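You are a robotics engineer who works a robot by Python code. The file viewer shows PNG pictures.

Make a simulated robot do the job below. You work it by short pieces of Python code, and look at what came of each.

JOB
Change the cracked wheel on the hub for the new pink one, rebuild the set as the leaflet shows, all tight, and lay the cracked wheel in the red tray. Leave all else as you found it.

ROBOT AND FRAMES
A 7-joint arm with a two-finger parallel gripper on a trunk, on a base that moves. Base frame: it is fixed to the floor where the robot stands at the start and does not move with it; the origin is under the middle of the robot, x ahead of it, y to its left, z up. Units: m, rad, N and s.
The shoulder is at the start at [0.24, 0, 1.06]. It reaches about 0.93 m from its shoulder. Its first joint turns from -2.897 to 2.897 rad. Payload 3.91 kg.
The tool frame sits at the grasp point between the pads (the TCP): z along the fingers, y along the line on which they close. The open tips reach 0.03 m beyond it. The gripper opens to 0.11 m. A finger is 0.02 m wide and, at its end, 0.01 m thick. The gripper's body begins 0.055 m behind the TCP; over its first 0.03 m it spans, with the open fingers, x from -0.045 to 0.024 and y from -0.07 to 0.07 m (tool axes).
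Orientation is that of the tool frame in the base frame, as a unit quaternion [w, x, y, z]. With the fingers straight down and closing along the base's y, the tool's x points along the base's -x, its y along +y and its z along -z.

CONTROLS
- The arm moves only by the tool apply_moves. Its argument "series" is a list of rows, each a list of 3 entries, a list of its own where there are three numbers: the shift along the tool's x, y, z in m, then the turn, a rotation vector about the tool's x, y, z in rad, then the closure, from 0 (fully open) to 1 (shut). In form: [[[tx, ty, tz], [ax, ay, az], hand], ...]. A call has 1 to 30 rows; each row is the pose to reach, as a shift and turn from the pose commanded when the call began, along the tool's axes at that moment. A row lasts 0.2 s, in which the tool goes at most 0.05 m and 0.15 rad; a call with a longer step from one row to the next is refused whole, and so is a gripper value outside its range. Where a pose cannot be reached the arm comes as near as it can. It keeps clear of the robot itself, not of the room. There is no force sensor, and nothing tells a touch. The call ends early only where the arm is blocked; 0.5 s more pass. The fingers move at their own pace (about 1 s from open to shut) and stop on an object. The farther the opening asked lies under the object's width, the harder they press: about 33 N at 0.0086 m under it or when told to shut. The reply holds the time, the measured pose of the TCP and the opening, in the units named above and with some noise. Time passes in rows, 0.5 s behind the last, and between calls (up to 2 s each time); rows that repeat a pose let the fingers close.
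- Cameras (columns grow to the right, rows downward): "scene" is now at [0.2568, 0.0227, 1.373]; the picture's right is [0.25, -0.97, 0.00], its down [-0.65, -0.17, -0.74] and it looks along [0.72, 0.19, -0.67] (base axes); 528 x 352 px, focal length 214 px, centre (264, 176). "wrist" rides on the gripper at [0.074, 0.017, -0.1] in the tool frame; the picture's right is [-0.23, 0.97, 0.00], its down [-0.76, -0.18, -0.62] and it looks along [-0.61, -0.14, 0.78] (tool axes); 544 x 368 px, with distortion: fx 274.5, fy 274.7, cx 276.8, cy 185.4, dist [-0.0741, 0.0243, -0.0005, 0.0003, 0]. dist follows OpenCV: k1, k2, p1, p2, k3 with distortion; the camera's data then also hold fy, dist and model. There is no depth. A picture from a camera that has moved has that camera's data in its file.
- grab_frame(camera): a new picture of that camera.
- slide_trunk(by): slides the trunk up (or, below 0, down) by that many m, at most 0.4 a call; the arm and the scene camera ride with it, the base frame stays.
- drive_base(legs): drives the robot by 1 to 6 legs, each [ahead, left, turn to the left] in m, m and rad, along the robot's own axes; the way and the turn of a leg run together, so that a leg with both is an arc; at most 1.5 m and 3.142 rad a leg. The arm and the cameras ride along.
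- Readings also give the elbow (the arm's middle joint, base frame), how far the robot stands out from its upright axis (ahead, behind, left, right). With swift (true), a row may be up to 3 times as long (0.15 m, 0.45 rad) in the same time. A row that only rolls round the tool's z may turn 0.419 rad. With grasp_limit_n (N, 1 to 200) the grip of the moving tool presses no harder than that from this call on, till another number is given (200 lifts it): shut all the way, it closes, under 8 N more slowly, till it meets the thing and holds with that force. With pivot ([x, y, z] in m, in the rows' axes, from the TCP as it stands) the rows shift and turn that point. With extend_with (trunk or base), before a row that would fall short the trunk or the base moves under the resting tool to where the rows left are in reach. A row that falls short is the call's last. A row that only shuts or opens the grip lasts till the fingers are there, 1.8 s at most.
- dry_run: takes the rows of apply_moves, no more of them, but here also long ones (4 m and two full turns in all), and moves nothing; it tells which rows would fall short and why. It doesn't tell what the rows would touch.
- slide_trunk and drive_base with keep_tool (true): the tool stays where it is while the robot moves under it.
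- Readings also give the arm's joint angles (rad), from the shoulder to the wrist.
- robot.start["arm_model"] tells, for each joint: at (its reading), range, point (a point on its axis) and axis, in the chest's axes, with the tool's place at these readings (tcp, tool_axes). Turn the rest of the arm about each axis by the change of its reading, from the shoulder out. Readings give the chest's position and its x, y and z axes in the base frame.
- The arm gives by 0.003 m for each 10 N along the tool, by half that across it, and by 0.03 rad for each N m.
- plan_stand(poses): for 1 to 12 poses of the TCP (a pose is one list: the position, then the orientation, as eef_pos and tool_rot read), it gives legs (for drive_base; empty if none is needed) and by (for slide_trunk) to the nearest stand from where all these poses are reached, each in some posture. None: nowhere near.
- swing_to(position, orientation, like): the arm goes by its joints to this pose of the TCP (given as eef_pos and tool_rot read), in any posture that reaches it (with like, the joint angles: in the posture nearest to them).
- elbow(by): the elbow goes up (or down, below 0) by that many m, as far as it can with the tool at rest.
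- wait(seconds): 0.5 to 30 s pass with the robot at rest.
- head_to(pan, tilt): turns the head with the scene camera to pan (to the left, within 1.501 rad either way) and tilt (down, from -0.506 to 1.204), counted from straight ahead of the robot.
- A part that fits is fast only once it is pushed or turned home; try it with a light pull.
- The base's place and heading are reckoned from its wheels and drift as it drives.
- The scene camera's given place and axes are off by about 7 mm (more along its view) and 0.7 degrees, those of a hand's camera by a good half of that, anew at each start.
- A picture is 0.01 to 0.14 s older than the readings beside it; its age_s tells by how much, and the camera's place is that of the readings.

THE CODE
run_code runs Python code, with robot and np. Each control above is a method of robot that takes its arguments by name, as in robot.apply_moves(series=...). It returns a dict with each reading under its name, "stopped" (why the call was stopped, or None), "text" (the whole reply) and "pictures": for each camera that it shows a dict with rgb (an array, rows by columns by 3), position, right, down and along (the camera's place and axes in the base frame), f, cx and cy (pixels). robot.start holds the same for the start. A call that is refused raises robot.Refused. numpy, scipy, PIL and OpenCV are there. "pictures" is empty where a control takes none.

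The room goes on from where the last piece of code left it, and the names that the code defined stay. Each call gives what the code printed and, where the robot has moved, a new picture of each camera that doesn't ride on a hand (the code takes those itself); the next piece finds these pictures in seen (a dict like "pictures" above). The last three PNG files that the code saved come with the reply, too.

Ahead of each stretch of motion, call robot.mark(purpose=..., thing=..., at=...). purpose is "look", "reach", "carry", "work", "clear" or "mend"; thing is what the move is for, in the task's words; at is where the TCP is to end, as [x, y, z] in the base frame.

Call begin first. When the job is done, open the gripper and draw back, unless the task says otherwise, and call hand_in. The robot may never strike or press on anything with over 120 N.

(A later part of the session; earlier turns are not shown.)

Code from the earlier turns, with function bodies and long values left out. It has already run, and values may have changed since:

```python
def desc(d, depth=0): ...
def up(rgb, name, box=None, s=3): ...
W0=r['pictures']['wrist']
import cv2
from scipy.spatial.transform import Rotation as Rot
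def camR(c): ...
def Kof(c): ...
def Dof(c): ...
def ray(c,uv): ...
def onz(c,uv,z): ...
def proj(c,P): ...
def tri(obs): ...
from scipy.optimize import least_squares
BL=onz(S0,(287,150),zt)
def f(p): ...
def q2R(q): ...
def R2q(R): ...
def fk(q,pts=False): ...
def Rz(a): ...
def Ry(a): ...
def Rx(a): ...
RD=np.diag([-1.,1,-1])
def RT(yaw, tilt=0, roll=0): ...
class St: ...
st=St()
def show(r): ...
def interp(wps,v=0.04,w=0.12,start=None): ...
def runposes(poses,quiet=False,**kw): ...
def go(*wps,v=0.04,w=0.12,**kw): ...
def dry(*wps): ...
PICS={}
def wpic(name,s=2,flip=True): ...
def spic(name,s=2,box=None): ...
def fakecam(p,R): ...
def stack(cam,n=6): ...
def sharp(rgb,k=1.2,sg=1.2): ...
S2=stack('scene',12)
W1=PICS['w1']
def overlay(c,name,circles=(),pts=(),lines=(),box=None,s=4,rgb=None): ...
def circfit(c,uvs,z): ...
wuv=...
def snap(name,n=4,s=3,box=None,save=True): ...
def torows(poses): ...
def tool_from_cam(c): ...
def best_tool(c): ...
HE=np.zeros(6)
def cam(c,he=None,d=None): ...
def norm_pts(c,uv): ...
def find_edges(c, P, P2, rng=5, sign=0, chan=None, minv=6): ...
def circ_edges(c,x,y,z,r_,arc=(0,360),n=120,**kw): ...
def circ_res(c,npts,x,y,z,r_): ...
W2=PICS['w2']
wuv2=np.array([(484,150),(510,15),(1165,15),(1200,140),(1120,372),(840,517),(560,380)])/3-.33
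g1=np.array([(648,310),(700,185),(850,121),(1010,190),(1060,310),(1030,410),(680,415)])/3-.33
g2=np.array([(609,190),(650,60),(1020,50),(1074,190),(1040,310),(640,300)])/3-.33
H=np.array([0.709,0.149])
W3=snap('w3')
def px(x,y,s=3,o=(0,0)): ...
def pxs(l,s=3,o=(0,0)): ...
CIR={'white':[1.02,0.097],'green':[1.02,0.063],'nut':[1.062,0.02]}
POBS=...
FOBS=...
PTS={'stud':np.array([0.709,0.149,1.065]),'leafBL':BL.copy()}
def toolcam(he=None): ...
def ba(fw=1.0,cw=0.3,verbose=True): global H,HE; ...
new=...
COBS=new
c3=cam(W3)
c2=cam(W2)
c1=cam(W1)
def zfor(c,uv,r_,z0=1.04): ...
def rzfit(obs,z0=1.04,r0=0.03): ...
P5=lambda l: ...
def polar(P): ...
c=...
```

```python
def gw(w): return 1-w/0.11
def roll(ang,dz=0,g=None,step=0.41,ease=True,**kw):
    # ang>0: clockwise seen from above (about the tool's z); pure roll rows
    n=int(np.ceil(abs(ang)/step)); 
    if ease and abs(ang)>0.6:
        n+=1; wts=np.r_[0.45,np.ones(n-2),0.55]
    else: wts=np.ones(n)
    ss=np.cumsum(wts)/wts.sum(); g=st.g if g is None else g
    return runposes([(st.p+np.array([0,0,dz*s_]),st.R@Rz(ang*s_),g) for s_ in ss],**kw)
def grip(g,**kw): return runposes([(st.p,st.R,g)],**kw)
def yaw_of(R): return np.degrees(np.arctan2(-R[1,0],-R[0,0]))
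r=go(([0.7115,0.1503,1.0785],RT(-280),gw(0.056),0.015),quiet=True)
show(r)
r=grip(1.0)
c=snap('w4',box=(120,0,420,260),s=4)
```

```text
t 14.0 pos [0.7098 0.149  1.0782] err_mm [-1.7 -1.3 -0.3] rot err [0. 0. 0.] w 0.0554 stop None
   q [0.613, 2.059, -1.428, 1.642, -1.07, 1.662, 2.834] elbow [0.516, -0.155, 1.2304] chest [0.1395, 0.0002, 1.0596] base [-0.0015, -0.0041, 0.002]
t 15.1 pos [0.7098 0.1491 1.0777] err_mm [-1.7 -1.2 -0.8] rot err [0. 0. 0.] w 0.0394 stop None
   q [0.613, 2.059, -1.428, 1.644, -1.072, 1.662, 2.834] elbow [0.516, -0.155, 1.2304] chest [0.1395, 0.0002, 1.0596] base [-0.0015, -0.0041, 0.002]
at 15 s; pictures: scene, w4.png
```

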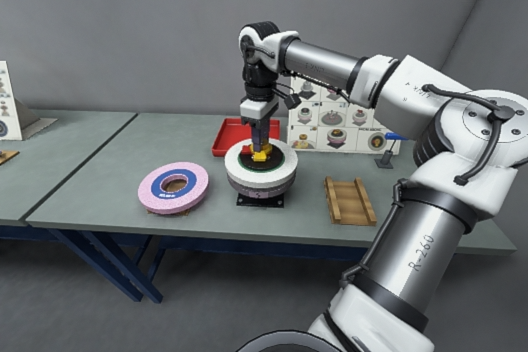

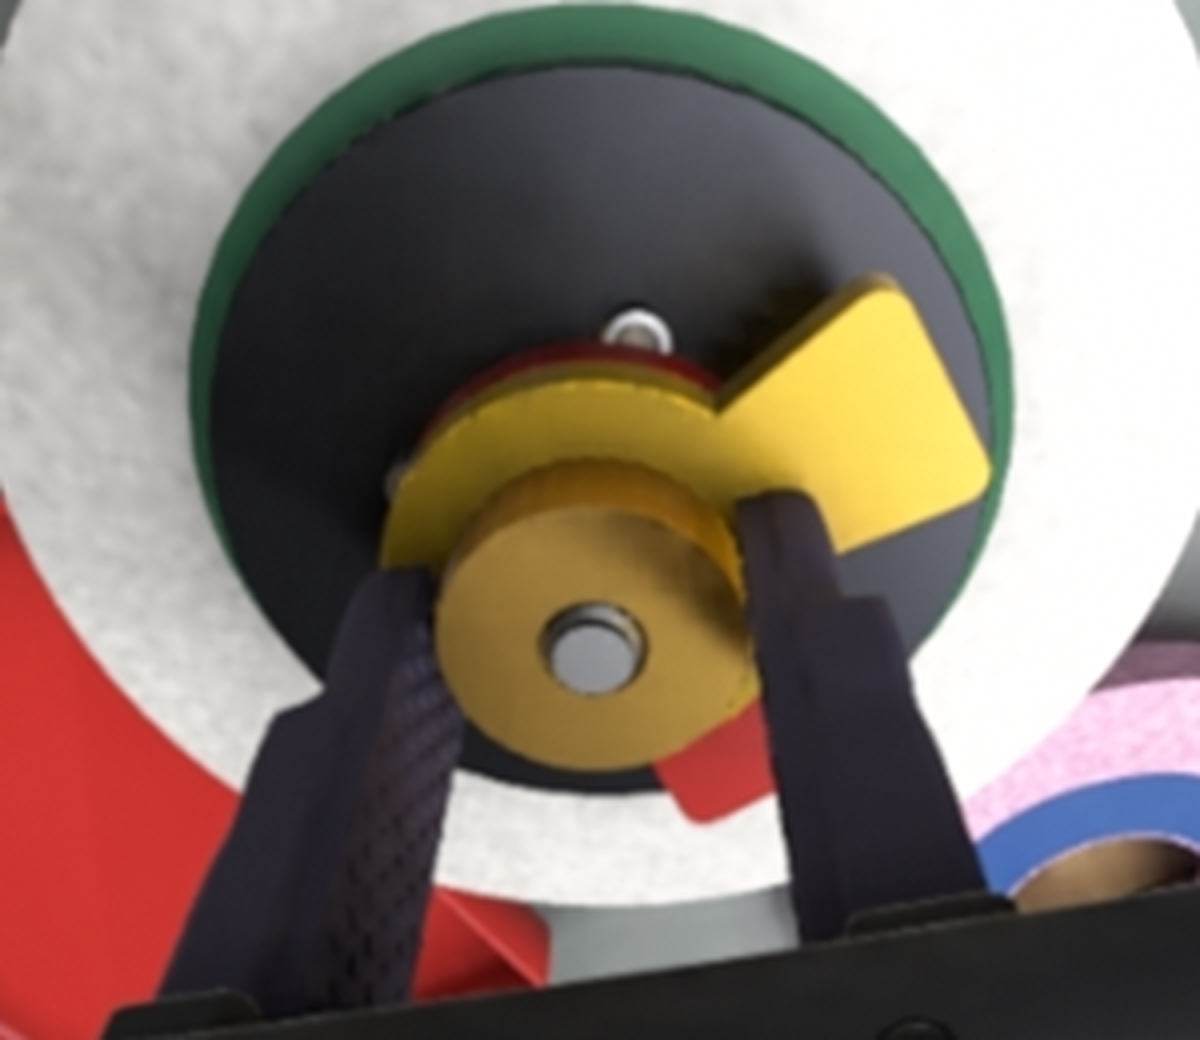

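```python
FEAT={'white':dict(sign=-1,minv=15),'green':dict(sign=1,minv=25)}
def hand_mask(c):
    # pixels covered by the gripper's body and fingers
    tc=toolcam(); m=np.zeros((368,544),np.uint8); w=c['w']/2
    cv2.fillPoly(m,[np.array([(0,340),(55,262),(480,203),(544,280),(544,368),(0,368)])],1)
    for sg in (-1,1):
        P=[(x,sg*(w+y),z) for x in (-.012,.012) for y,z in [(-.001,.031),(.012,.031),(.02,.01),(.03,-.06),(-.001,-.06)]]
        cv2.fillConvexPoly(m,cv2.convexHull(proj(tc,P).round().astype(np.int32)),1)
    return cv2.dilate(m,np.ones((7,7),np.uint8))>0
def locate(name,feats=None,add=False,verbose=True,mask=None):
    c=PICS[name]; feats=feats or list(FEAT); d=np.zeros(6); m=hand_mask(c)
    if mask is not None: m=m|mask
    for rng,th in ((5,2.0),(2.5,0.8)):
        cc=cam(c,d=d); obs=[]
        for k in feats:
            e=circ_edges(cc,*H,*CIR[k],rng=rng,**FEAT[k])
            if len(e): e=e[~m[e[:,1].round().astype(int),e[:,0].round().astype(int)]]
            if len(e)>5: obs.append((k,e,norm_pts(c,e)))
        f_=lambda d:np.concatenate([circ_res(cam(c,d=d),n_,*H,*CIR[k])/0.3*min(1,np.sqrt(20/len(e))) for k,e,n_ in obs]+[d/np.array([.0008]*3+[.0015]*3)])
        d=least_squares(f_,d,x_scale=1e-3,loss='cauchy',f_scale=0.7).x
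    c['d']=d; cc=cam(c); keep=[]
    for k,e,n_ in obs:
        rr=circ_res(cc,n_,*H,*CIR[k]); keep.append((name,k,e[np.abs(rr)<0.7]))
    if add: COBS.extend([o for o in keep if len(o[2])>5])
    if verbose: print(name,'tool',cc['tp'],'-cmd',((cc['tp']-c['cmd'][0])*1000).round(2),'-H',((cc['tp'][:2]-H)*1000).round(2),'z axis',cc['tR'][:,2],'yaw',round(yaw_of(cc['tR']),2),'d',(d*1000).round(1),[(k,len(e)) for _,k,e in keep])
    return cc
cc=locate('w4',add=True)
```

```text
w4 tool [0.7109 0.1497 1.0774] -cmd [-0.6  -0.56 -1.05] -H [-0.33 -0.51] z axis [ 0.001 -0.001 -1.   ] yaw 80.05 d [ 0.6  0.5 -0.3 -0.1 -0.9 -0. ] [('white', 59), ('green', 64)]
at 15 s; pictures: none, as the robot has not moved
```

```python
robot.mark(purpose='work',thing='unscrew the knurled nut',at=[0.7112,0.1502,1.08])
r=roll(-5.7)
c=snap('w5',box=(120,0,420,260),s=4); cc=locate('w5',add=True)
```

```text
t 18.5 pos [0.7108 0.15   1.0786] err_mm [-0.7 -0.3  0.1] rot err [-0.003  0.001  0.003] w 0.0394 stop None
   q [0.548, 1.827, -1.223, 1.641, -1.278, 1.887, -2.775] elbow [0.552, -0.1524, 1.1574] chest [0.1394, 0.0002, 1.0601] base [-0.0015, -0.0041, 0.002]
w5 tool [0.7107 0.1502 1.0791] -cmd [-0.82 -0.09  0.57] -H [-0.54 -0.04] z axis [-0.0008 -0.0045 -1.    ] yaw 46.88 d [ 0.1  0.2 -0.2 -2.1  0.1  0. ] [('white', 59), ('green', 63)]
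at 19 s; pictures: scene, w5.png
```

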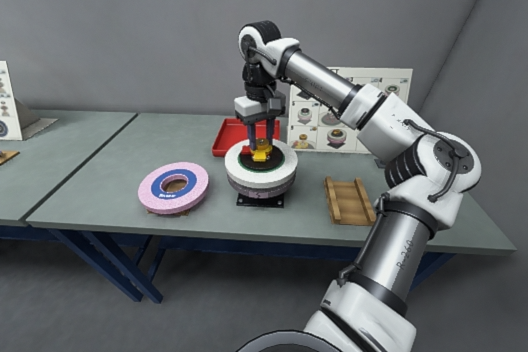

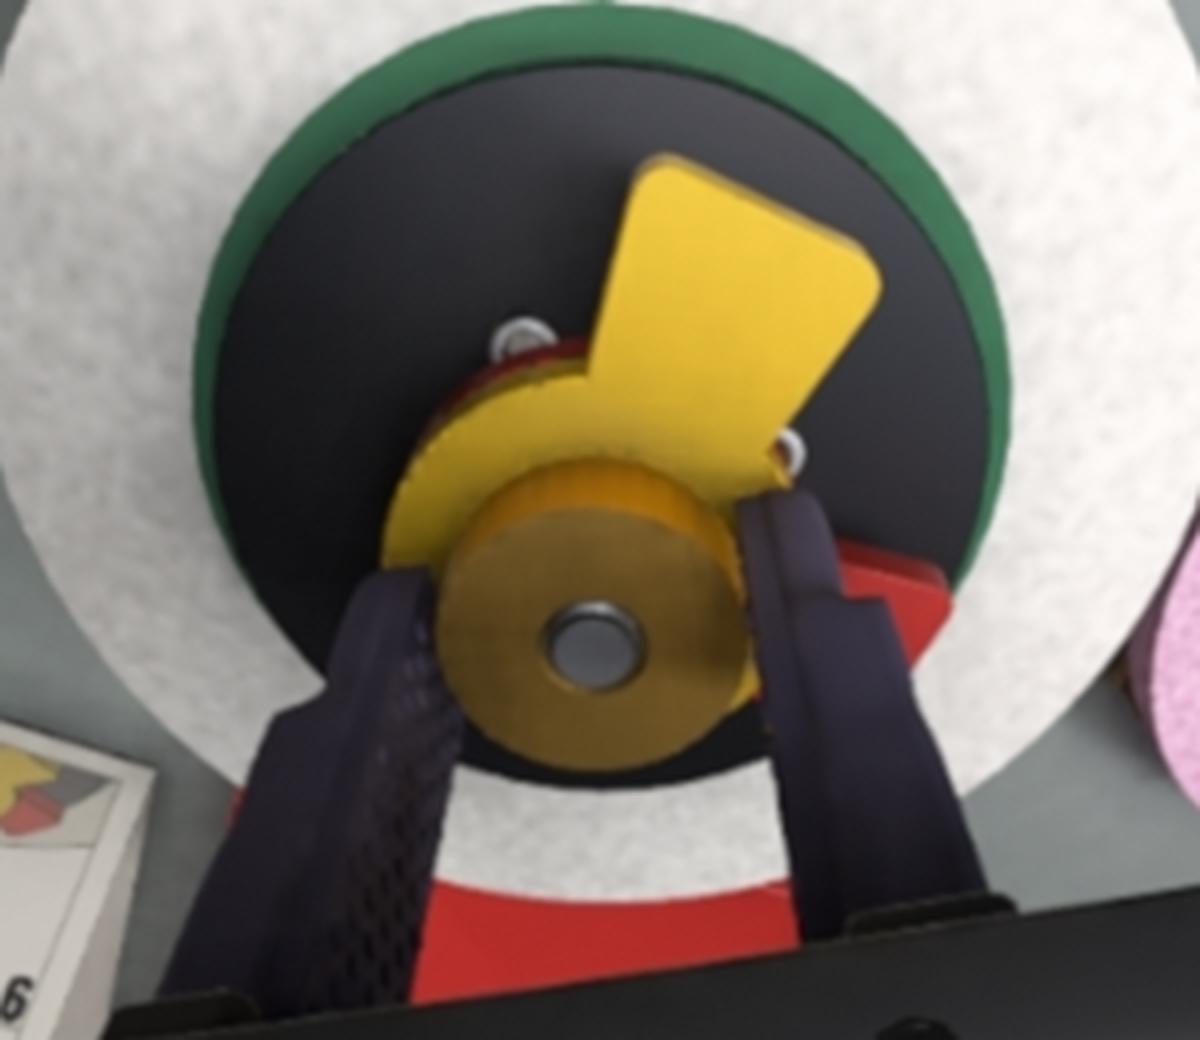

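```python
def roll_poses(p,R,ang,dz,g,step=0.41):
    n=int(np.ceil(abs(ang)/step))
    if abs(ang)>0.6: n+=1; wts=np.r_[0.45,np.ones(n-2),0.55]
    else: wts=np.ones(n)
    ss=np.cumsum(wts)/wts.sum()
    return [(p+np.array([0,0,dz*s_]),R@Rz(ang*s_),g) for s_ in ss]
def nut_stroke(z_now,ang=-5.7,bias=0.002,pitch=0.0015):
    go_=gw(0.05)
    ps=[(st.p,st.R,go_)]+roll_poses(st.p,st.R,-ang,z_now-st.p[2],go_)
    p,R,_=ps[-1]; ps+=[(p,R,go_),(p,R,1.0)]
    r=runposes(ps,quiet=True)
    if r['stopped']: return r
    return runposes(roll_poses(st.p,st.R,ang,-ang/2/np.pi*pitch+bias,1.0))
try:
    r=nut_stroke(1.0795)
    c=snap('w6',box=(120,0,420,260),s=4); cc=locate('w6',add=False)
except robot.Refused as e: print(e)
```

```text
t 27.2 pos [0.7115 0.1495 1.0799] err_mm [ 0.  -0.8 -3. ] rot err [-0.002 -0.001  0.005] w 0.0394 stop None
   q [0.557, 1.855, -1.248, 1.641, -1.253, 1.861, -2.784] elbow [0.5462, -0.1523, 1.1729] chest [0.1401, 0.0, 1.0602] base [-0.0015, -0.0041, 0.002]
w6 tool [0.711  0.1507 1.08  ] -cmd [-0.48  0.36 -2.9 ] -H [-0.2   0.41] z axis [ 0.0007 -0.0061 -1.    ] yaw 46.92 d [ 0.1  0.6 -0.3 -4.3 -0.2  0. ] [('white', 58), ('green', 62)]
at 27 s; pictures: scene, w6.png
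```

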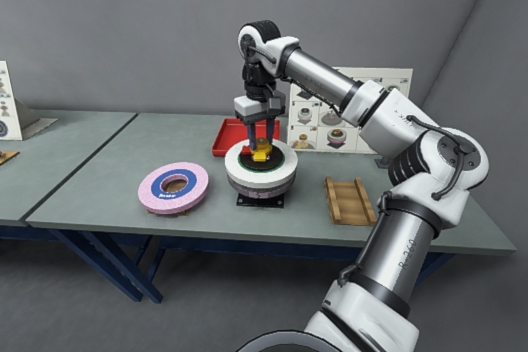

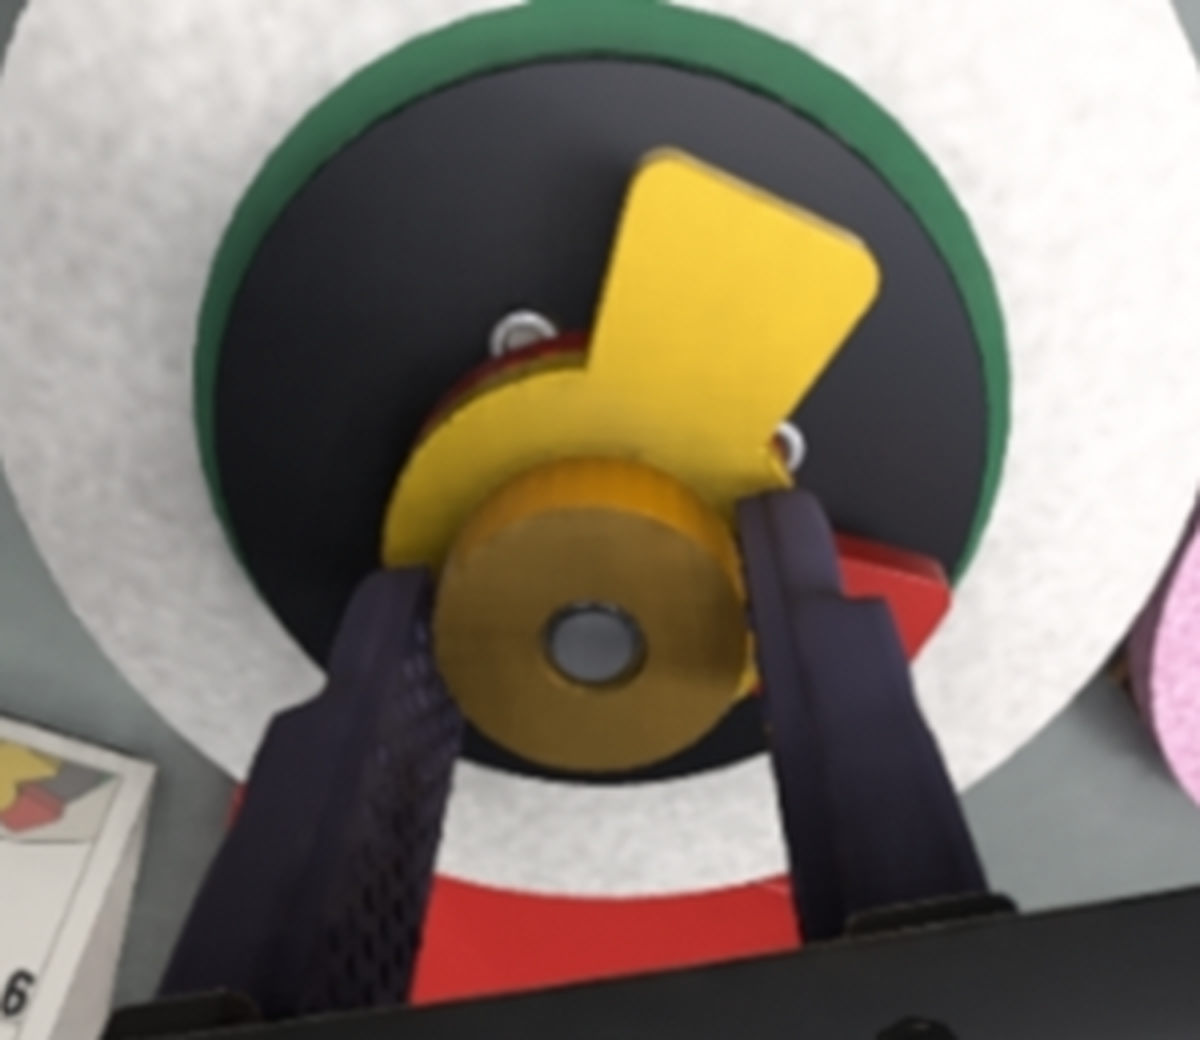

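```python
nstr=2
for k in range(4):
    r=nut_stroke(1.0782+0.00136*nstr); nstr+=1
    c=snap('n%d'%nstr,box=(120,0,420,260),s=3); cc=locate('n%d'%nstr)
    if r['stopped'] or cc['tp'][2]-st.p[2]>-0.0016: break
print(nstr)
```

```text
t 35.8 pos [0.7103 0.1494 1.0813] err_mm [-1.2 -0.9 -3. ] rot err [ 0.001 -0.002  0.006] w 0.0395 stop None
   q [0.546, 1.827, -1.215, 1.635, -1.278, 1.895, -2.775] elbow [0.5533, -0.1497, 1.1634] chest [0.1401, 0.0003, 1.0596] base [-0.0015, -0.0041, 0.002]
n3 tool [0.7109 0.1506 1.082 ] -cmd [-0.6   0.29 -2.27] -H [-0.32  0.34] z axis [ 0.0011 -0.0045 -1.    ] yaw 46.95 d [ 0.1  1.  -0.5 -4.7 -0.2 -0. ] [('white', 58), ('green', 61)]
t 44.0 pos [0.7111 0.1498 1.0835] err_mm [-0.4 -0.5 -2.1] rot err [0.001 0.003 0.003] w 0.0394 stop None
   q [0.557, 1.857, -1.244, 1.635, -1.248, 1.864, -2.786] elbow [0.5486, -0.1527, 1.1757] chest [0.141, 0.0006, 1.0622] base [-0.0015, -0.0041, 0.002]
n4 tool [0.7107 0.1502 1.0837] -cmd [-0.84 -0.11 -1.96] -H [-0.56 -0.05] z axis [-0.0028 -0.0033 -1.    ] yaw 46.88 d [-0.7  0.2 -0.1 -4.2  0.3  0. ] [('white', 59), ('green', 62)]
t 52.8 pos [0.7119 0.1493 1.0867] err_mm [ 0.4 -1.  -0.3] rot err [0.004 0.002 0.003] w 0.0391 stop None
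   q [0.545, 1.829, -1.21, 1.627, -1.272, 1.901, -2.779] elbow [0.5498, -0.1492, 1.1625] chest [0.1407, 0.0, 1.0605] base [-0.0015, -0.0041, 0.002]
n5 tool [0.711  0.1502 1.0861] -cmd [-0.5  -0.12 -0.87] -H [-0.22 -0.06] z axis [-0.0033  0.     -1.    ] yaw 46.92 d [-0.6  0.9 -0.5 -4.3 -0.4 -0. ] [('white', 58), ('green', 61)]
5
at 53 s; pictures: scene, n3.png, n4.png, n5.png
```

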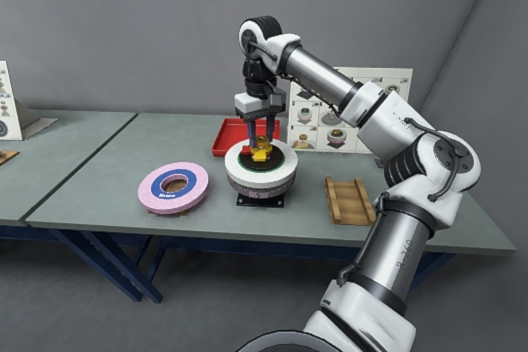

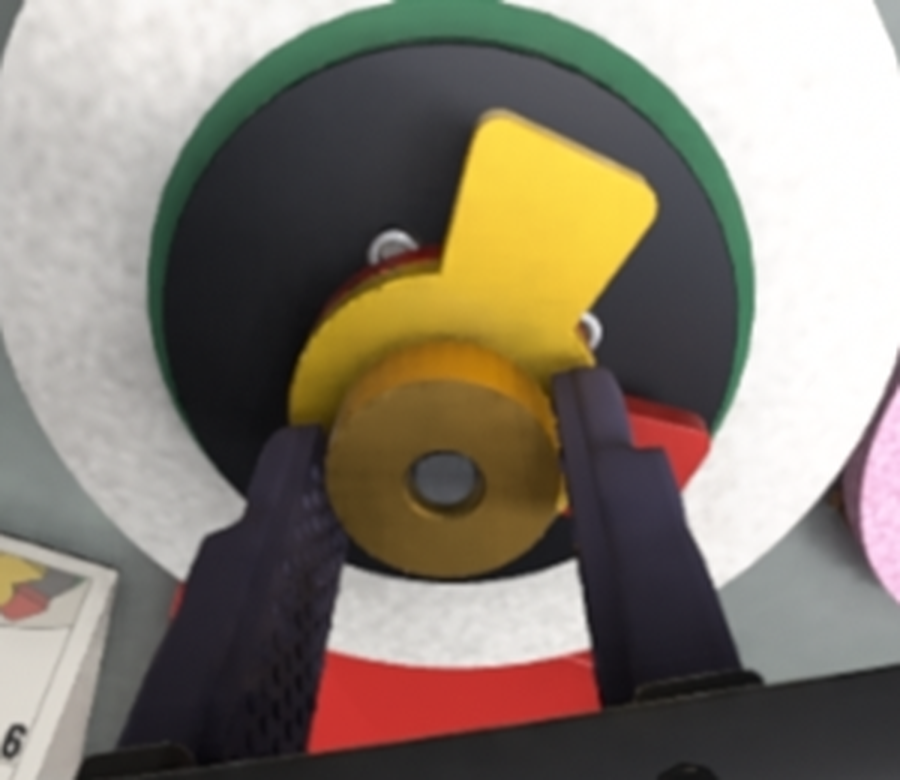

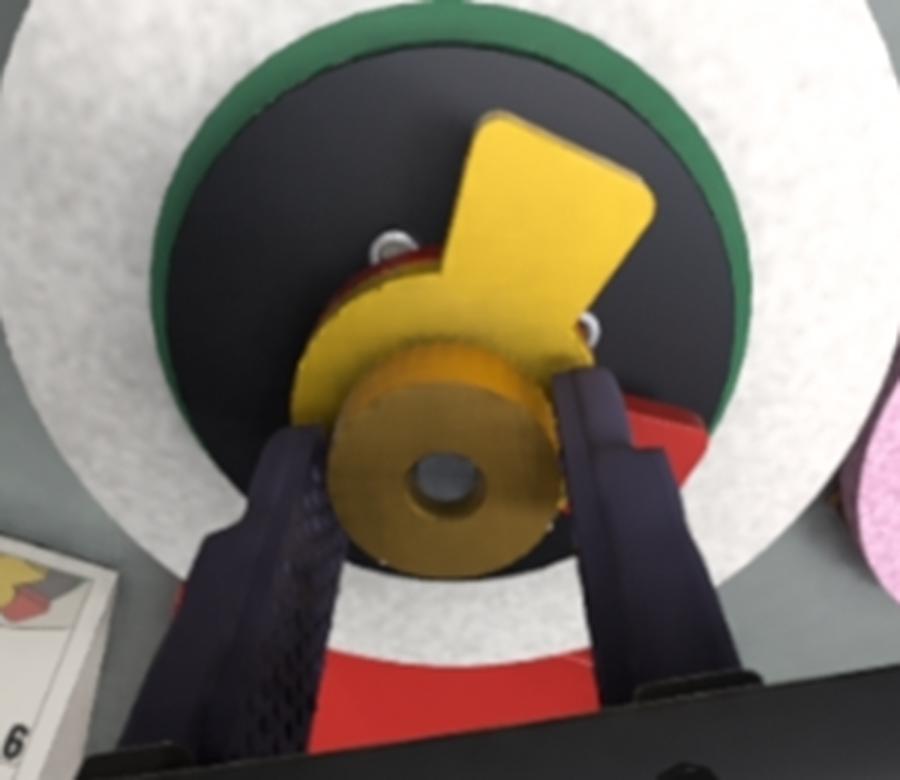

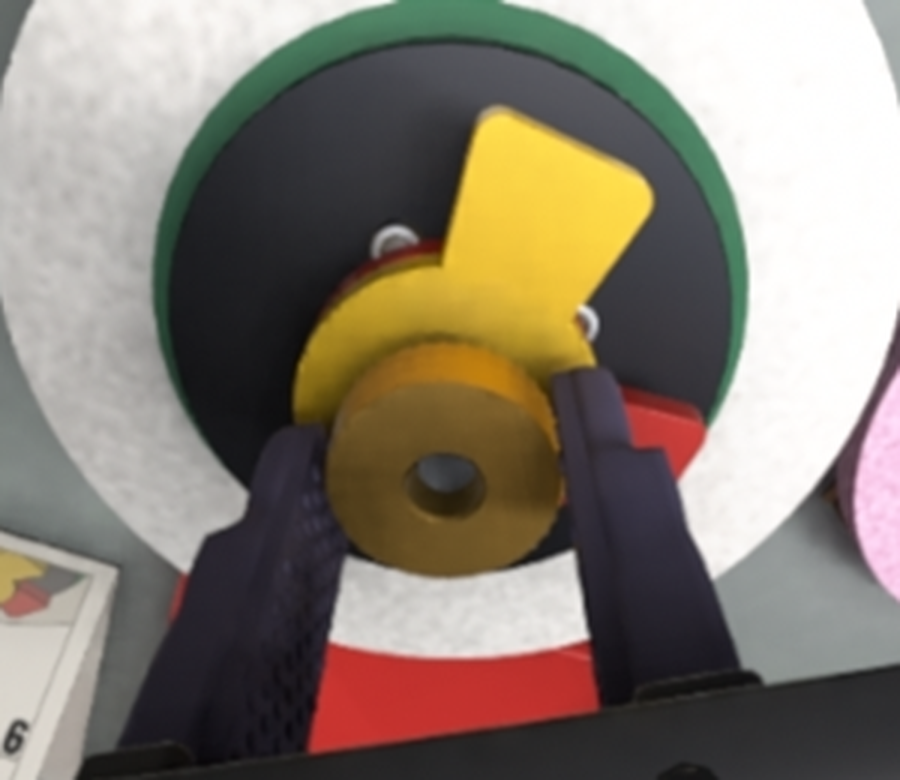

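```python
for n in ('w6','n3','n5'): locate(n,add=True,verbose=False)
ba(fw=3)
c1,c2,c3=cam(W1),cam(W2),cam(W3); c0=cam({**W0,'tool':(np.array([0.3998,0.2701,1.1519]),RD)}); cl=cam(PICS['leaf'])
PS=lambda x,y:px(x,y,5,(125,105))
KP={'leafBL':(PTS['leafBL'],PS(812,228)),'stud':(PTS['stud'],PS(678,190))}
for k,o,su in [('railL far',[(c1,px(394,388)),(c2,px(1283,331))],None),('trayFL',[(c3,px(769,690)),(c1,px(1222,540))],None),('keytop',[(c1,px(92,608)),],None)]:
    if len(o)>1: print(k,tri(o))
def scam(c,d):
    o=dict(c); M=Rot.from_rotvec(d[3:]).as_matrix()@camR(c); o['position']=np.array(c['position'])+d[:3]; o['right'],o['down'],o['along']=M[:,0],M[:,1],M[:,2]; return o
SD=np.zeros(6)
for it in range(2):
    cs=scam(S2,SD)
    e1=circ_edges(cs,*H,*CIR['white'],arc=(-110,120),rng=4,sign=-1,minv=10); e2=circ_edges(cs,*H,*CIR['green'],arc=(100,280),rng=3,sign=1,minv=20)
    def f(d):
        cs=scam(S2,d)
        return np.r_[circ_res(cs,norm_pts(cs,e1),*H,*CIR['white'])/.6,circ_res(cs,norm_pts(cs,e2),*H,*CIR['green'])/.6,np.concatenate([(proj(cs,P)[0]-uv)/.5 for P,uv in KP.values()]),d/np.array([.007]*3+[.012]*3)]
    s_=least_squares(f,SD,x_scale=1e-3,loss='cauchy'); SD=s_.x
print(SD,s_.fun[-10:]); cs=scam(S2,SD)
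TH=np.radians(10.35); E1=np.array([np.cos(TH),np.sin(TH),0]); E2=np.array([-np.sin(TH),np.cos(TH),0])
def ab(P): d=np.array(P)-np.r_[H,0]; return np.array([d@E1,d@E2,d[2]])
def W(a,b,z): return np.r_[H,z]+a*E1+b*E2
zt=0.885
for n,uv,z in [('edgeL',(27,220),zt),('edgeR',(516,249),zt),('tray FL',PS(445,258),zt),('trayFL top',PS(437,222),zt+.03),('trayBL top',PS(500,67),zt+.03),('trayBR top',PS(775,76),zt+.03),
  ('leaf BR',PS(1368,250),zt),('leaf BL',PS(812,228),zt),('keystand',PS(1293,293),zt),
  ('strip h1',PS(1411,496),zt+.012),('h4',PS(1605,507),zt+.012),('strip FR',PS(1650,542),zt),
  ('board FR',PS(1257,605),zt),('board FL',PS(1035,595),zt),('railL far',PS(1015,358),zt+.02),('railR far',PS(1163,364),zt+.02),('railL near',PS(1065,572),zt+.02),('railR near',PS(1243,583),zt+.02),('pink',PS(247,392),zt+.045),('plateFL',PS(557,502),zt),('plateFR',PS(795,515),zt)]:
    print(n,ab(onz(cs,uv,z)))
print(tri([(cs,(240.7,200.7)),(c0,(265.3,207))]),tri([(cs,(236.7,205.5)),(c0,(268,197.5))]))
```

```text
HE [-0.002   0.0042  0.0036 -0.0004  0.008  -0.0069] sd [0.0005 0.0004 0.0012 0.0009 0.0013 0.0038]
H [0.7112 0.15  ] [0.0002 0.0002]
{'green': [1.0086, 0.0658], 'nut': [1.0586, 0.0197], 'white': [1.0082, 0.1002]} {'leafBL': [0.9418, 0.1091, 0.8821], 'stud': [0.7112, 0.15, 1.0604]}
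circ rms [('w1', 'white', 0.26), ('w1', 'green', 0.29), ('w1', 'nut', 2.07), ('w2', 'white', 0.29), ('w2', 'green', 0.3), ('w2', 'nut', 4.29), ('w3', 'white', 0.4), ('w3', 'green', 0.44), ('w3', 'nut', 0.96), ('w4', 'white', 0.47), ('w4', 'green', 0.27), ('w5', 'white', 0.3), ('w5', 'green', 0.25), ('w6', 'white', 0.31), ('w6', 'green', 0.27), ('n3', 'white', 0.28), ('n3', 'green', 0.29), ('n5', 'white', 0.32), ('n5', 'green', 0.25)]
pts [('w1', 'stud', [-0.0, -0.1]), ('w2', 'stud', [-0.1, 0.6]), ('w3', 'stud', [-0.3, -0.3]), ('w1', 'leafBL', [-0.1, 1.3]), ('w3', 'leafBL', [0.6, -0.4]), ('leaf', 'leafBL', [-0.1, 0.0])]
fing [ 0.5292 -0.2907  0.7678  1.5585 -0.9327 -1.0612  0.2246 -0.749   1.1005
  1.4284 -1.6019  0.2003]
leaf [ 0.  -0.   0.  -0.1 -0.1 -0.1]
n3 [ 0.   0.3 -0.2 -1.1 -0.2  0. ]
n5 [-0.7  0.2 -0.2 -0.8 -0.2  0. ]
w1 [-0.1  0.6 -0.   1.2 -1.   0.3]
w2 [-0.2 -0.2 -0.2 -1.1 -1.2 -0. ]
w3 [ 0.3 -0.8  0.4 -0.5  0.9 -0.1]
w4 [ 0.6  0.1  0.   0.8 -0.4 -0. ]
w5 [-0.  -0.2  0.1 -0.3  0.1 -0. ]
w6 [ 0.  -0.1  0.  -1.2 -0.2 -0. ]
railL far (array([ 0.8107, -0.0601,  0.8844]), [array([ 4.4, -2.1]), array([4.2, 2.9])])
trayFL (array([0.8308, 0.3644, 0.9144]), [array([-0.5,  1. ]), array([-0.3, -1.1])])
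[-0.0018 -0.001  -0.0042 -0.0076  0.0073  0.0042] [-0.1426 -1.1136  1.3877 -3.4495 -0.2536 -0.1391 -0.5959 -0.6314  0.6088
  0.3518]
edgeL [-0.1758  0.6241  0.885 ]
edgeR [-0.1562 -0.6446  0.885 ]
tray FL [0.1493 0.1915 0.885 ]
trayFL top [0.1529 0.1936 0.915 ]
trayBL top [0.3918 0.1991 0.915 ]
trayBR top [ 0.3972 -0.0466  0.915 ]
leaf BR [ 0.2199 -0.5028  0.885 ]
leaf BL [ 0.2116 -0.0817  0.885 ]
keystand [ 0.1615 -0.4285  0.885 ]
strip h1 [-0.0399 -0.4253  0.897 ]
h4 [-0.039 -0.533  0.897]
strip FR [-0.0527 -0.557   0.885 ]
board FR [-0.115  -0.3205  0.885 ]
board FL [-0.1184 -0.2022  0.885 ]
railL far [ 0.0511 -0.2108  0.905 ]
railR far [ 0.0535 -0.305   0.905 ]
railL near [-0.1169 -0.2138  0.905 ]
railR near [-0.1163 -0.3059  0.905 ]
pink [-0.0457  0.2523  0.93  ]
plateFL [-0.0759  0.067   0.885 ]
plateFR [-0.074  -0.0719  0.885 ]
(array([0.6483, 0.196 , 0.8831]), [array([ 0.1, -0.8]), array([-0.4, -1.3])]) (array([0.6343, 0.2042, 0.8747]), [array([ 0.1, -0.9]), array([-0.4, -1.4])])
at 53 s; pictures: none, as the robot has not moved
```

```python
BY=10.35
PN=W(0.125,-0.18,0.915)
robot.mark(purpose='carry',thing='knurled nut to the bench',at=PN.tolist())
r=go((st.p+[0,0,0.006],None,1.0,0.003),quiet=True); show(r)
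if r['eef_pos'][2]-st.p[2]>-0.003:
    r=go((np.r_[st.p[:2],1.115],None,1.0,0.012),(W(0.06,-0.10,1.11),RT(22),1.0),(W(0.125,-0.18,1.04),RT(BY),1.0),(W(0.125,-0.18,0.95),RT(BY),1.0,0.03))
    c=snap('p1')
```

```text
t 53.6 pos [0.7113 0.1499 1.0912] err_mm [-0.2 -0.4 -1.8] rot err [0.004 0.002 0.003] w 0.0391 stop None
   q [0.541, 1.838, -1.204, 1.616, -1.265, 1.908, -2.779] elbow [0.5523, -0.1499, 1.1666] chest [0.1406, 0.0, 1.0605] base [-0.0015, -0.0041, 0.002]
t 56.6 pos [ 0.8665 -0.0047  0.9479] err_mm [ 0.  -0.1 -2.1] rot err [0.004 0.004 0.004] w 0.0391 stop None
   q [0.609, 1.667, -1.449, 1.197, -1.52, 1.721, -2.728] elbow [0.5539, -0.1769, 1.1004] chest [0.1406, 0.0, 1.0605] base [-0.0015, -0.0041, 0.002]
at 57 s; pictures: scene, p1.png
```

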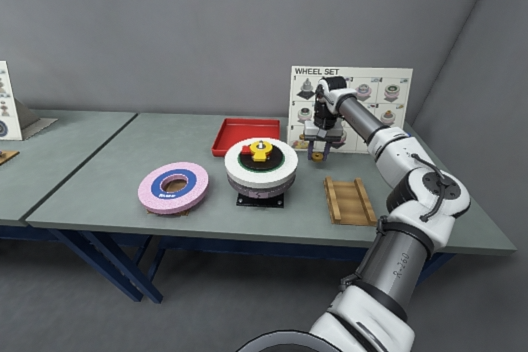

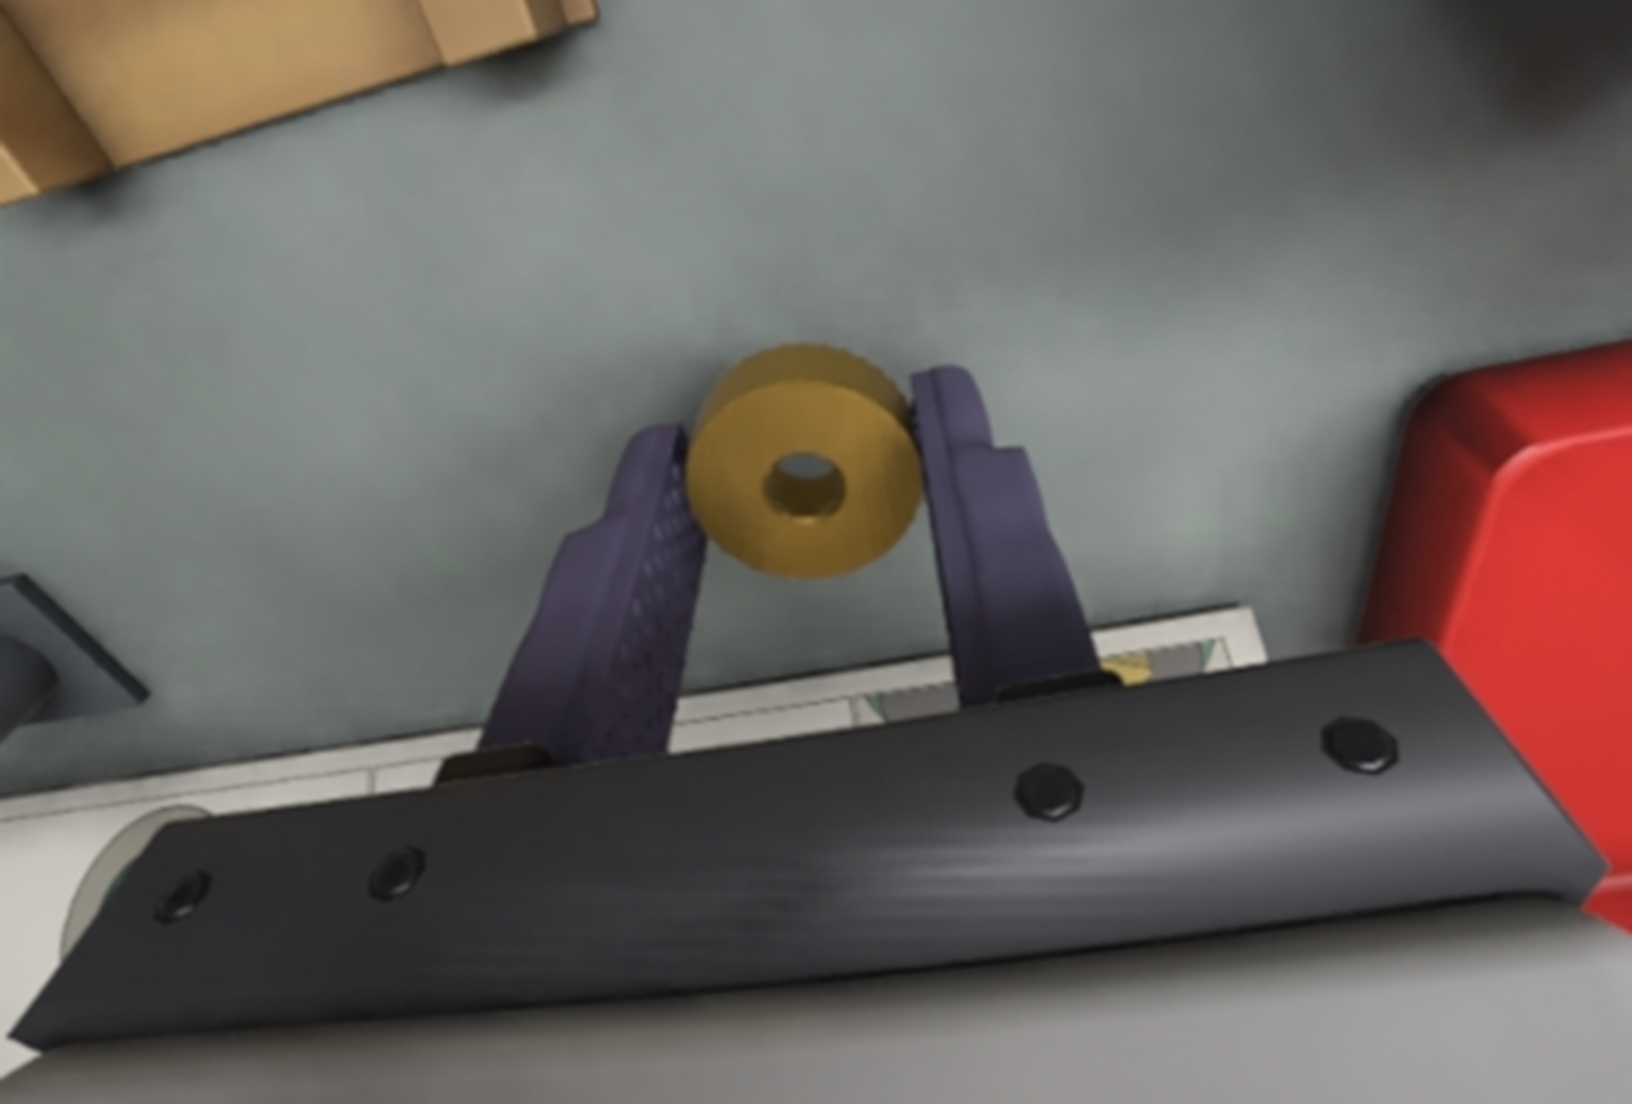

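```python
cp=cam(PICS['p1']); c1,c2,c3=cam(W1),cam(W2),cam(W3)
print(tri([(cp,px(1249,606)),(c1,px(729,605)),(c3,px(277,319))]))
for o in [[(cp,px(597,18)),(c1,px(451,368)),(c2,px(1257,313))],[(cp,px(534,38)),(c1,px(428,385)),(c2,px(1277,335))],[(cp,px(444,66)),(c1,px(394,388))],[(cp,px(38,192)),(c1,px(248,399))],[(cp,px(113,168)),(c1,px(268,381))],[(cp,px(24,573)),(c1,px(171,516))],[(cp,px(151,694)),(c1,px(211,580))]]:
    P,e=tri(o); print(ab(P),e)
tc=toolcam()
def toolcirc(uvs,r_=None,z0=0.02):
    npt=norm_pts(tc,uvs)
    s_=least_squares(lambda p:circ_res(tc,npt,p[0],p[1],p[2],r_),[0,0,z0],x_scale=1e-3); return s_.x,s_.fun.round(1)
print(toolcirc(pxs([(686,470),(720,409),(804,379),(890,410),(923,470),(890,547),(805,578),(720,547)]),0.02))
```

```text
(array([0.9406, 0.1091, 0.8828]), [array([-0.1,  0.3]), array([-0. ,  0.3]), array([ 0.6, -0.3])])
[ 0.0563 -0.2014  0.8803] [array([-0.2,  1. ]), array([0.2, 0. ]), array([-0.3,  0.3])]
[ 0.0563 -0.2069  0.8974] [array([1.4, 0.5]), array([-0. , -0.3]), array([0.4, 0.3])]
[ 0.0559 -0.2222  0.9006] [array([-1. , -0.1]), array([0.3, 0. ])]
[ 0.0562 -0.2989  0.9017] [array([ 0.2, -0.1]), array([-0.1,  0. ])]
[ 0.0563 -0.3002  0.8816] [array([ 0.6, -0.3]), array([-0.2,  0.1])]
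[ 0.136  -0.4007  0.8812] [array([ 0.1, -0.4]), array([-0.1,  0.2])]
[ 0.1868 -0.4049  0.8783] [array([-0.1, -0.4]), array([0. , 0.2])]
(array([-0.0019, -0.0004,  0.0207]), array([ 0.2, -0.4, -0.1,  0.2,  0.2, -0.5,  0.1,  0.2]))
at 57 s; pictures: none, as the robot has not moved
```

```python
r=go((W(0.125,-0.18,0.922),None,1.0,0.015),(W(0.125,-0.18,0.913),None,1.0,0.004))
c=snap('p2',save=False); print(best_tool(c)[0]); NUTP=best_tool(c); NUTCMD=(st.p.copy(),st.R.copy())
robot.mark(purpose='reach',thing='yellow weight',at=[0.7112,0.15,1.067])
ps=[(st.p,st.R,gw(0.055))]
ps+=interp([(W(0.125,-0.18,0.97),None,gw(0.06),0.03),(W(0.11,-0.165,1.07),None,gw(0.07)),(W(0.05,-0.08,1.115),None,gw(0.08)),(W(0,0,1.105),None,gw(0.08),0.03)],start=ps[-1])
r=runposes(ps)
c=snap('y1',box=(120,0,420,260),s=4); cc=locate('y1',add=True)
```

```text
t 57.9 pos [ 0.8672 -0.0048  0.9121] err_mm [ 0.7 -0.2 -0.9] rot err [0.004 0.004 0.004] w 0.0391 stop None
   q [0.621, 1.62, -1.482, 1.225, -1.55, 1.672, -2.719] elbow [0.554, -0.1813, 1.0777] chest [0.1407, 0.0, 1.0604] base [-0.0015, -0.0041, 0.002]
[ 0.8667 -0.0048  0.9123]
t 61.4 pos [0.7104 0.1499 1.1044] err_mm [-0.8 -0.1 -0.6] rot err [-0.001  0.006  0.006] w 0.08 stop None
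   q [0.552, 1.908, -1.237, 1.595, -1.206, 1.878, -2.171] elbow [0.5418, -0.1482, 1.1887] chest [0.1406, 0.0001, 1.0605] base [-0.0015, -0.0041, 0.002]
y1 tool [0.71   0.1503 1.1047] -cmd [-1.18  0.31 -0.26] -H [-1.18  0.31] z axis [-0.004  -0.0007 -1.    ] yaw 10.7 d [-0.4  0.7 -0.3  0.1 -0.8  0. ] [('white', 64), ('green', 88)]
at 61 s; pictures: scene, y1.png
```

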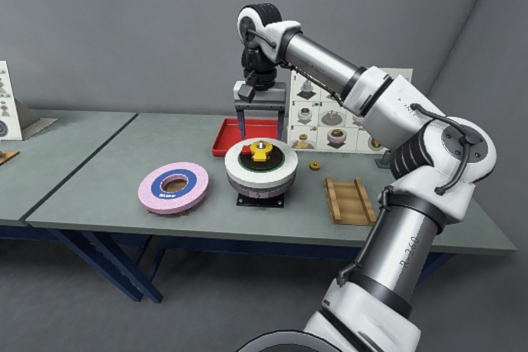

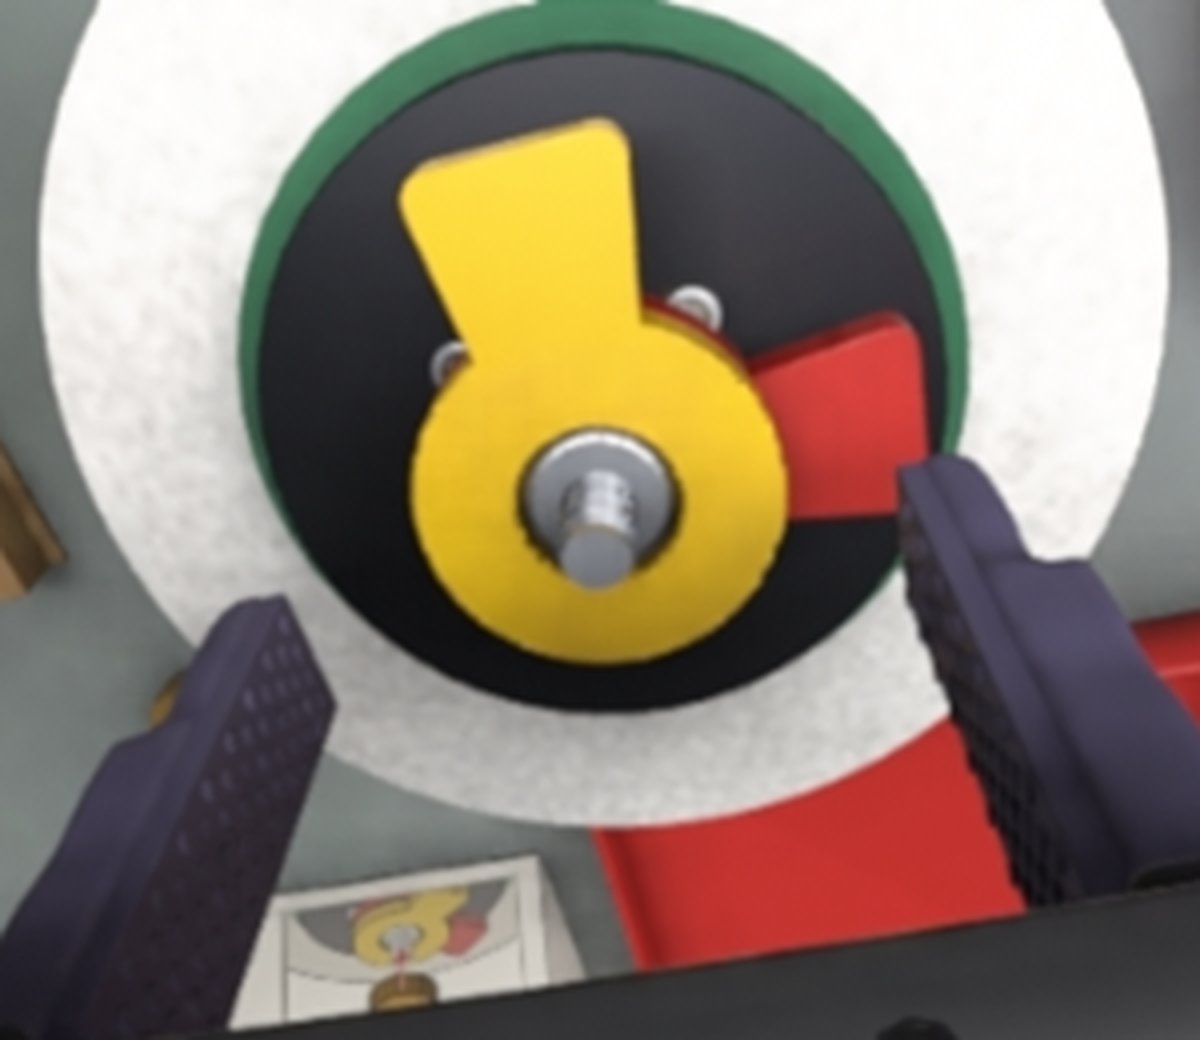

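```python
P4=lambda l:pxs(l,4,(120,0))
cc=cam(PICS['y1'])
print('ring',rzfit([(cc,P4([(411,485),(425,415),(700,345),(788,490),(740,610),(600,664),(470,615)]))]))
for z in (1.032,1.034,1.036,1.038):
    print(z,[ab(onz(cc,u_,z))[:2].round(4).tolist() for u_ in P4([(790,520),(897,514),(757,380),(885,324),(922,400)])])
for z in (1.044,):
    print(z,[ab(onz(cc,u_,z))[:2].round(4).tolist() for u_ in P4([(472,360),(400,205),(642,322),(629,150),(510,145),(518,500),(682,497),(600,426),(525,497),(675,497)])])
c4=cam(PICS['w4'])
print([zfor(c4,u_,0.03) for u_ in P4([(580,378),(580,360),(580,341)])])
```

```text
ring (array([1.0448, 0.0293]), array([-0.5,  0.3, -0.1,  0.1,  0.5, -0.1, -0.2]))
1.032 [[0.0152, 0.0294], [0.0179, 0.0474], [-0.0099, 0.0276], [-0.0145, 0.048], [-0.0013, 0.0528]]
1.034 [[0.0141, 0.0293], [0.0168, 0.047], [-0.0107, 0.0275], [-0.0152, 0.0477], [-0.0022, 0.0524]]
1.036 [[0.0131, 0.0293], [0.0157, 0.0467], [-0.0114, 0.0274], [-0.0159, 0.0474], [-0.003, 0.052]]
1.038 [[0.0121, 0.0292], [0.0146, 0.0464], [-0.0122, 0.0273], [-0.0166, 0.047], [-0.0038, 0.0517]]
1.044 [[-0.0262, -0.0125], [-0.0485, -0.0157], [-0.0261, 0.0125], [-0.0482, 0.0155], [-0.0522, 0.0006], [-0.0035, -0.012], [0.0015, 0.013], [-0.0125, 0.0032], [-0.0038, -0.0108], [0.0012, 0.0119]]
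[np.float64(1.0464287344969627), np.float64(1.0400832415376466), np.float64(1.0328028935785498)]
at 61 s; pictures: none, as the robot has not moved
```

```python
HC=lambda z,dx=0.0006,dy=0.0:np.array([H[0]+dx,H[1]+dy,z])
r=go((HC(1.078),RT(BY),gw(0.074),0.015),(HC(1.0683),RT(BY),gw(0.074),0.005),quiet=True)
r=grip(1.0)
c=snap('y2',box=(120,0,420,260),s=4); cc=locate('y2'); YG=(cc['tp'].copy(),cc['tR'].copy())
robot.mark(purpose='carry',thing='yellow weight to the bench',at=W(0.135,-0.255,0.91).tolist())
r=go((HC(1.080),None,1.0,0.004),(HC(1.11),None,1.0,0.012))
c=snap('y3',box=(120,0,420,260),s=4); cc=locate('y3')
```

```text
t 64.1 pos [0.7108 0.1496 1.0689] err_mm [-1.  -0.4  0.6] rot err [ 0.004 -0.002  0.004] w 0.057 stop None
   q [0.571, 1.857, -1.272, 1.662, -1.248, 1.826, -2.154] elbow [0.548, -0.1546, 1.1698] chest [0.1404, -0.0001, 1.0605] base [-0.0015, -0.0041, 0.002]
y2 tool [0.7102 0.1496 1.0691] -cmd [-1.55 -0.37  0.83] -H [-0.95 -0.37] z axis [ 0.0003  0.0045 -1.    ] yaw 10.77 d [-0.7  0.5 -0.6  1.3  0.4  0. ] [('white', 45), ('green', 57)]
t 65.8 pos [0.7112 0.1498 1.1094] err_mm [-0.6 -0.2 -0.6] rot err [ 0.    -0.002  0.01 ] w 0.057 stop None
   q [0.55, 1.913, -1.23, 1.588, -1.208, 1.883, -2.175] elbow [0.5411, -0.1457, 1.1914] chest [0.1407, 0.0, 1.0604] base [-0.0015, -0.0041, 0.002]
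y3 tool [0.7105 0.1498 1.1098] -cmd [-1.28 -0.16 -0.2 ] -H [-0.68 -0.16] z axis [ 0.0019 -0.0001 -1.    ] yaw 10.84 d [-0.8  0.4 -0.5 -0.1 -0.1  0. ] [('white', 63), ('green', 58)]
at 66 s; pictures: scene, y2.png, y3.png
```

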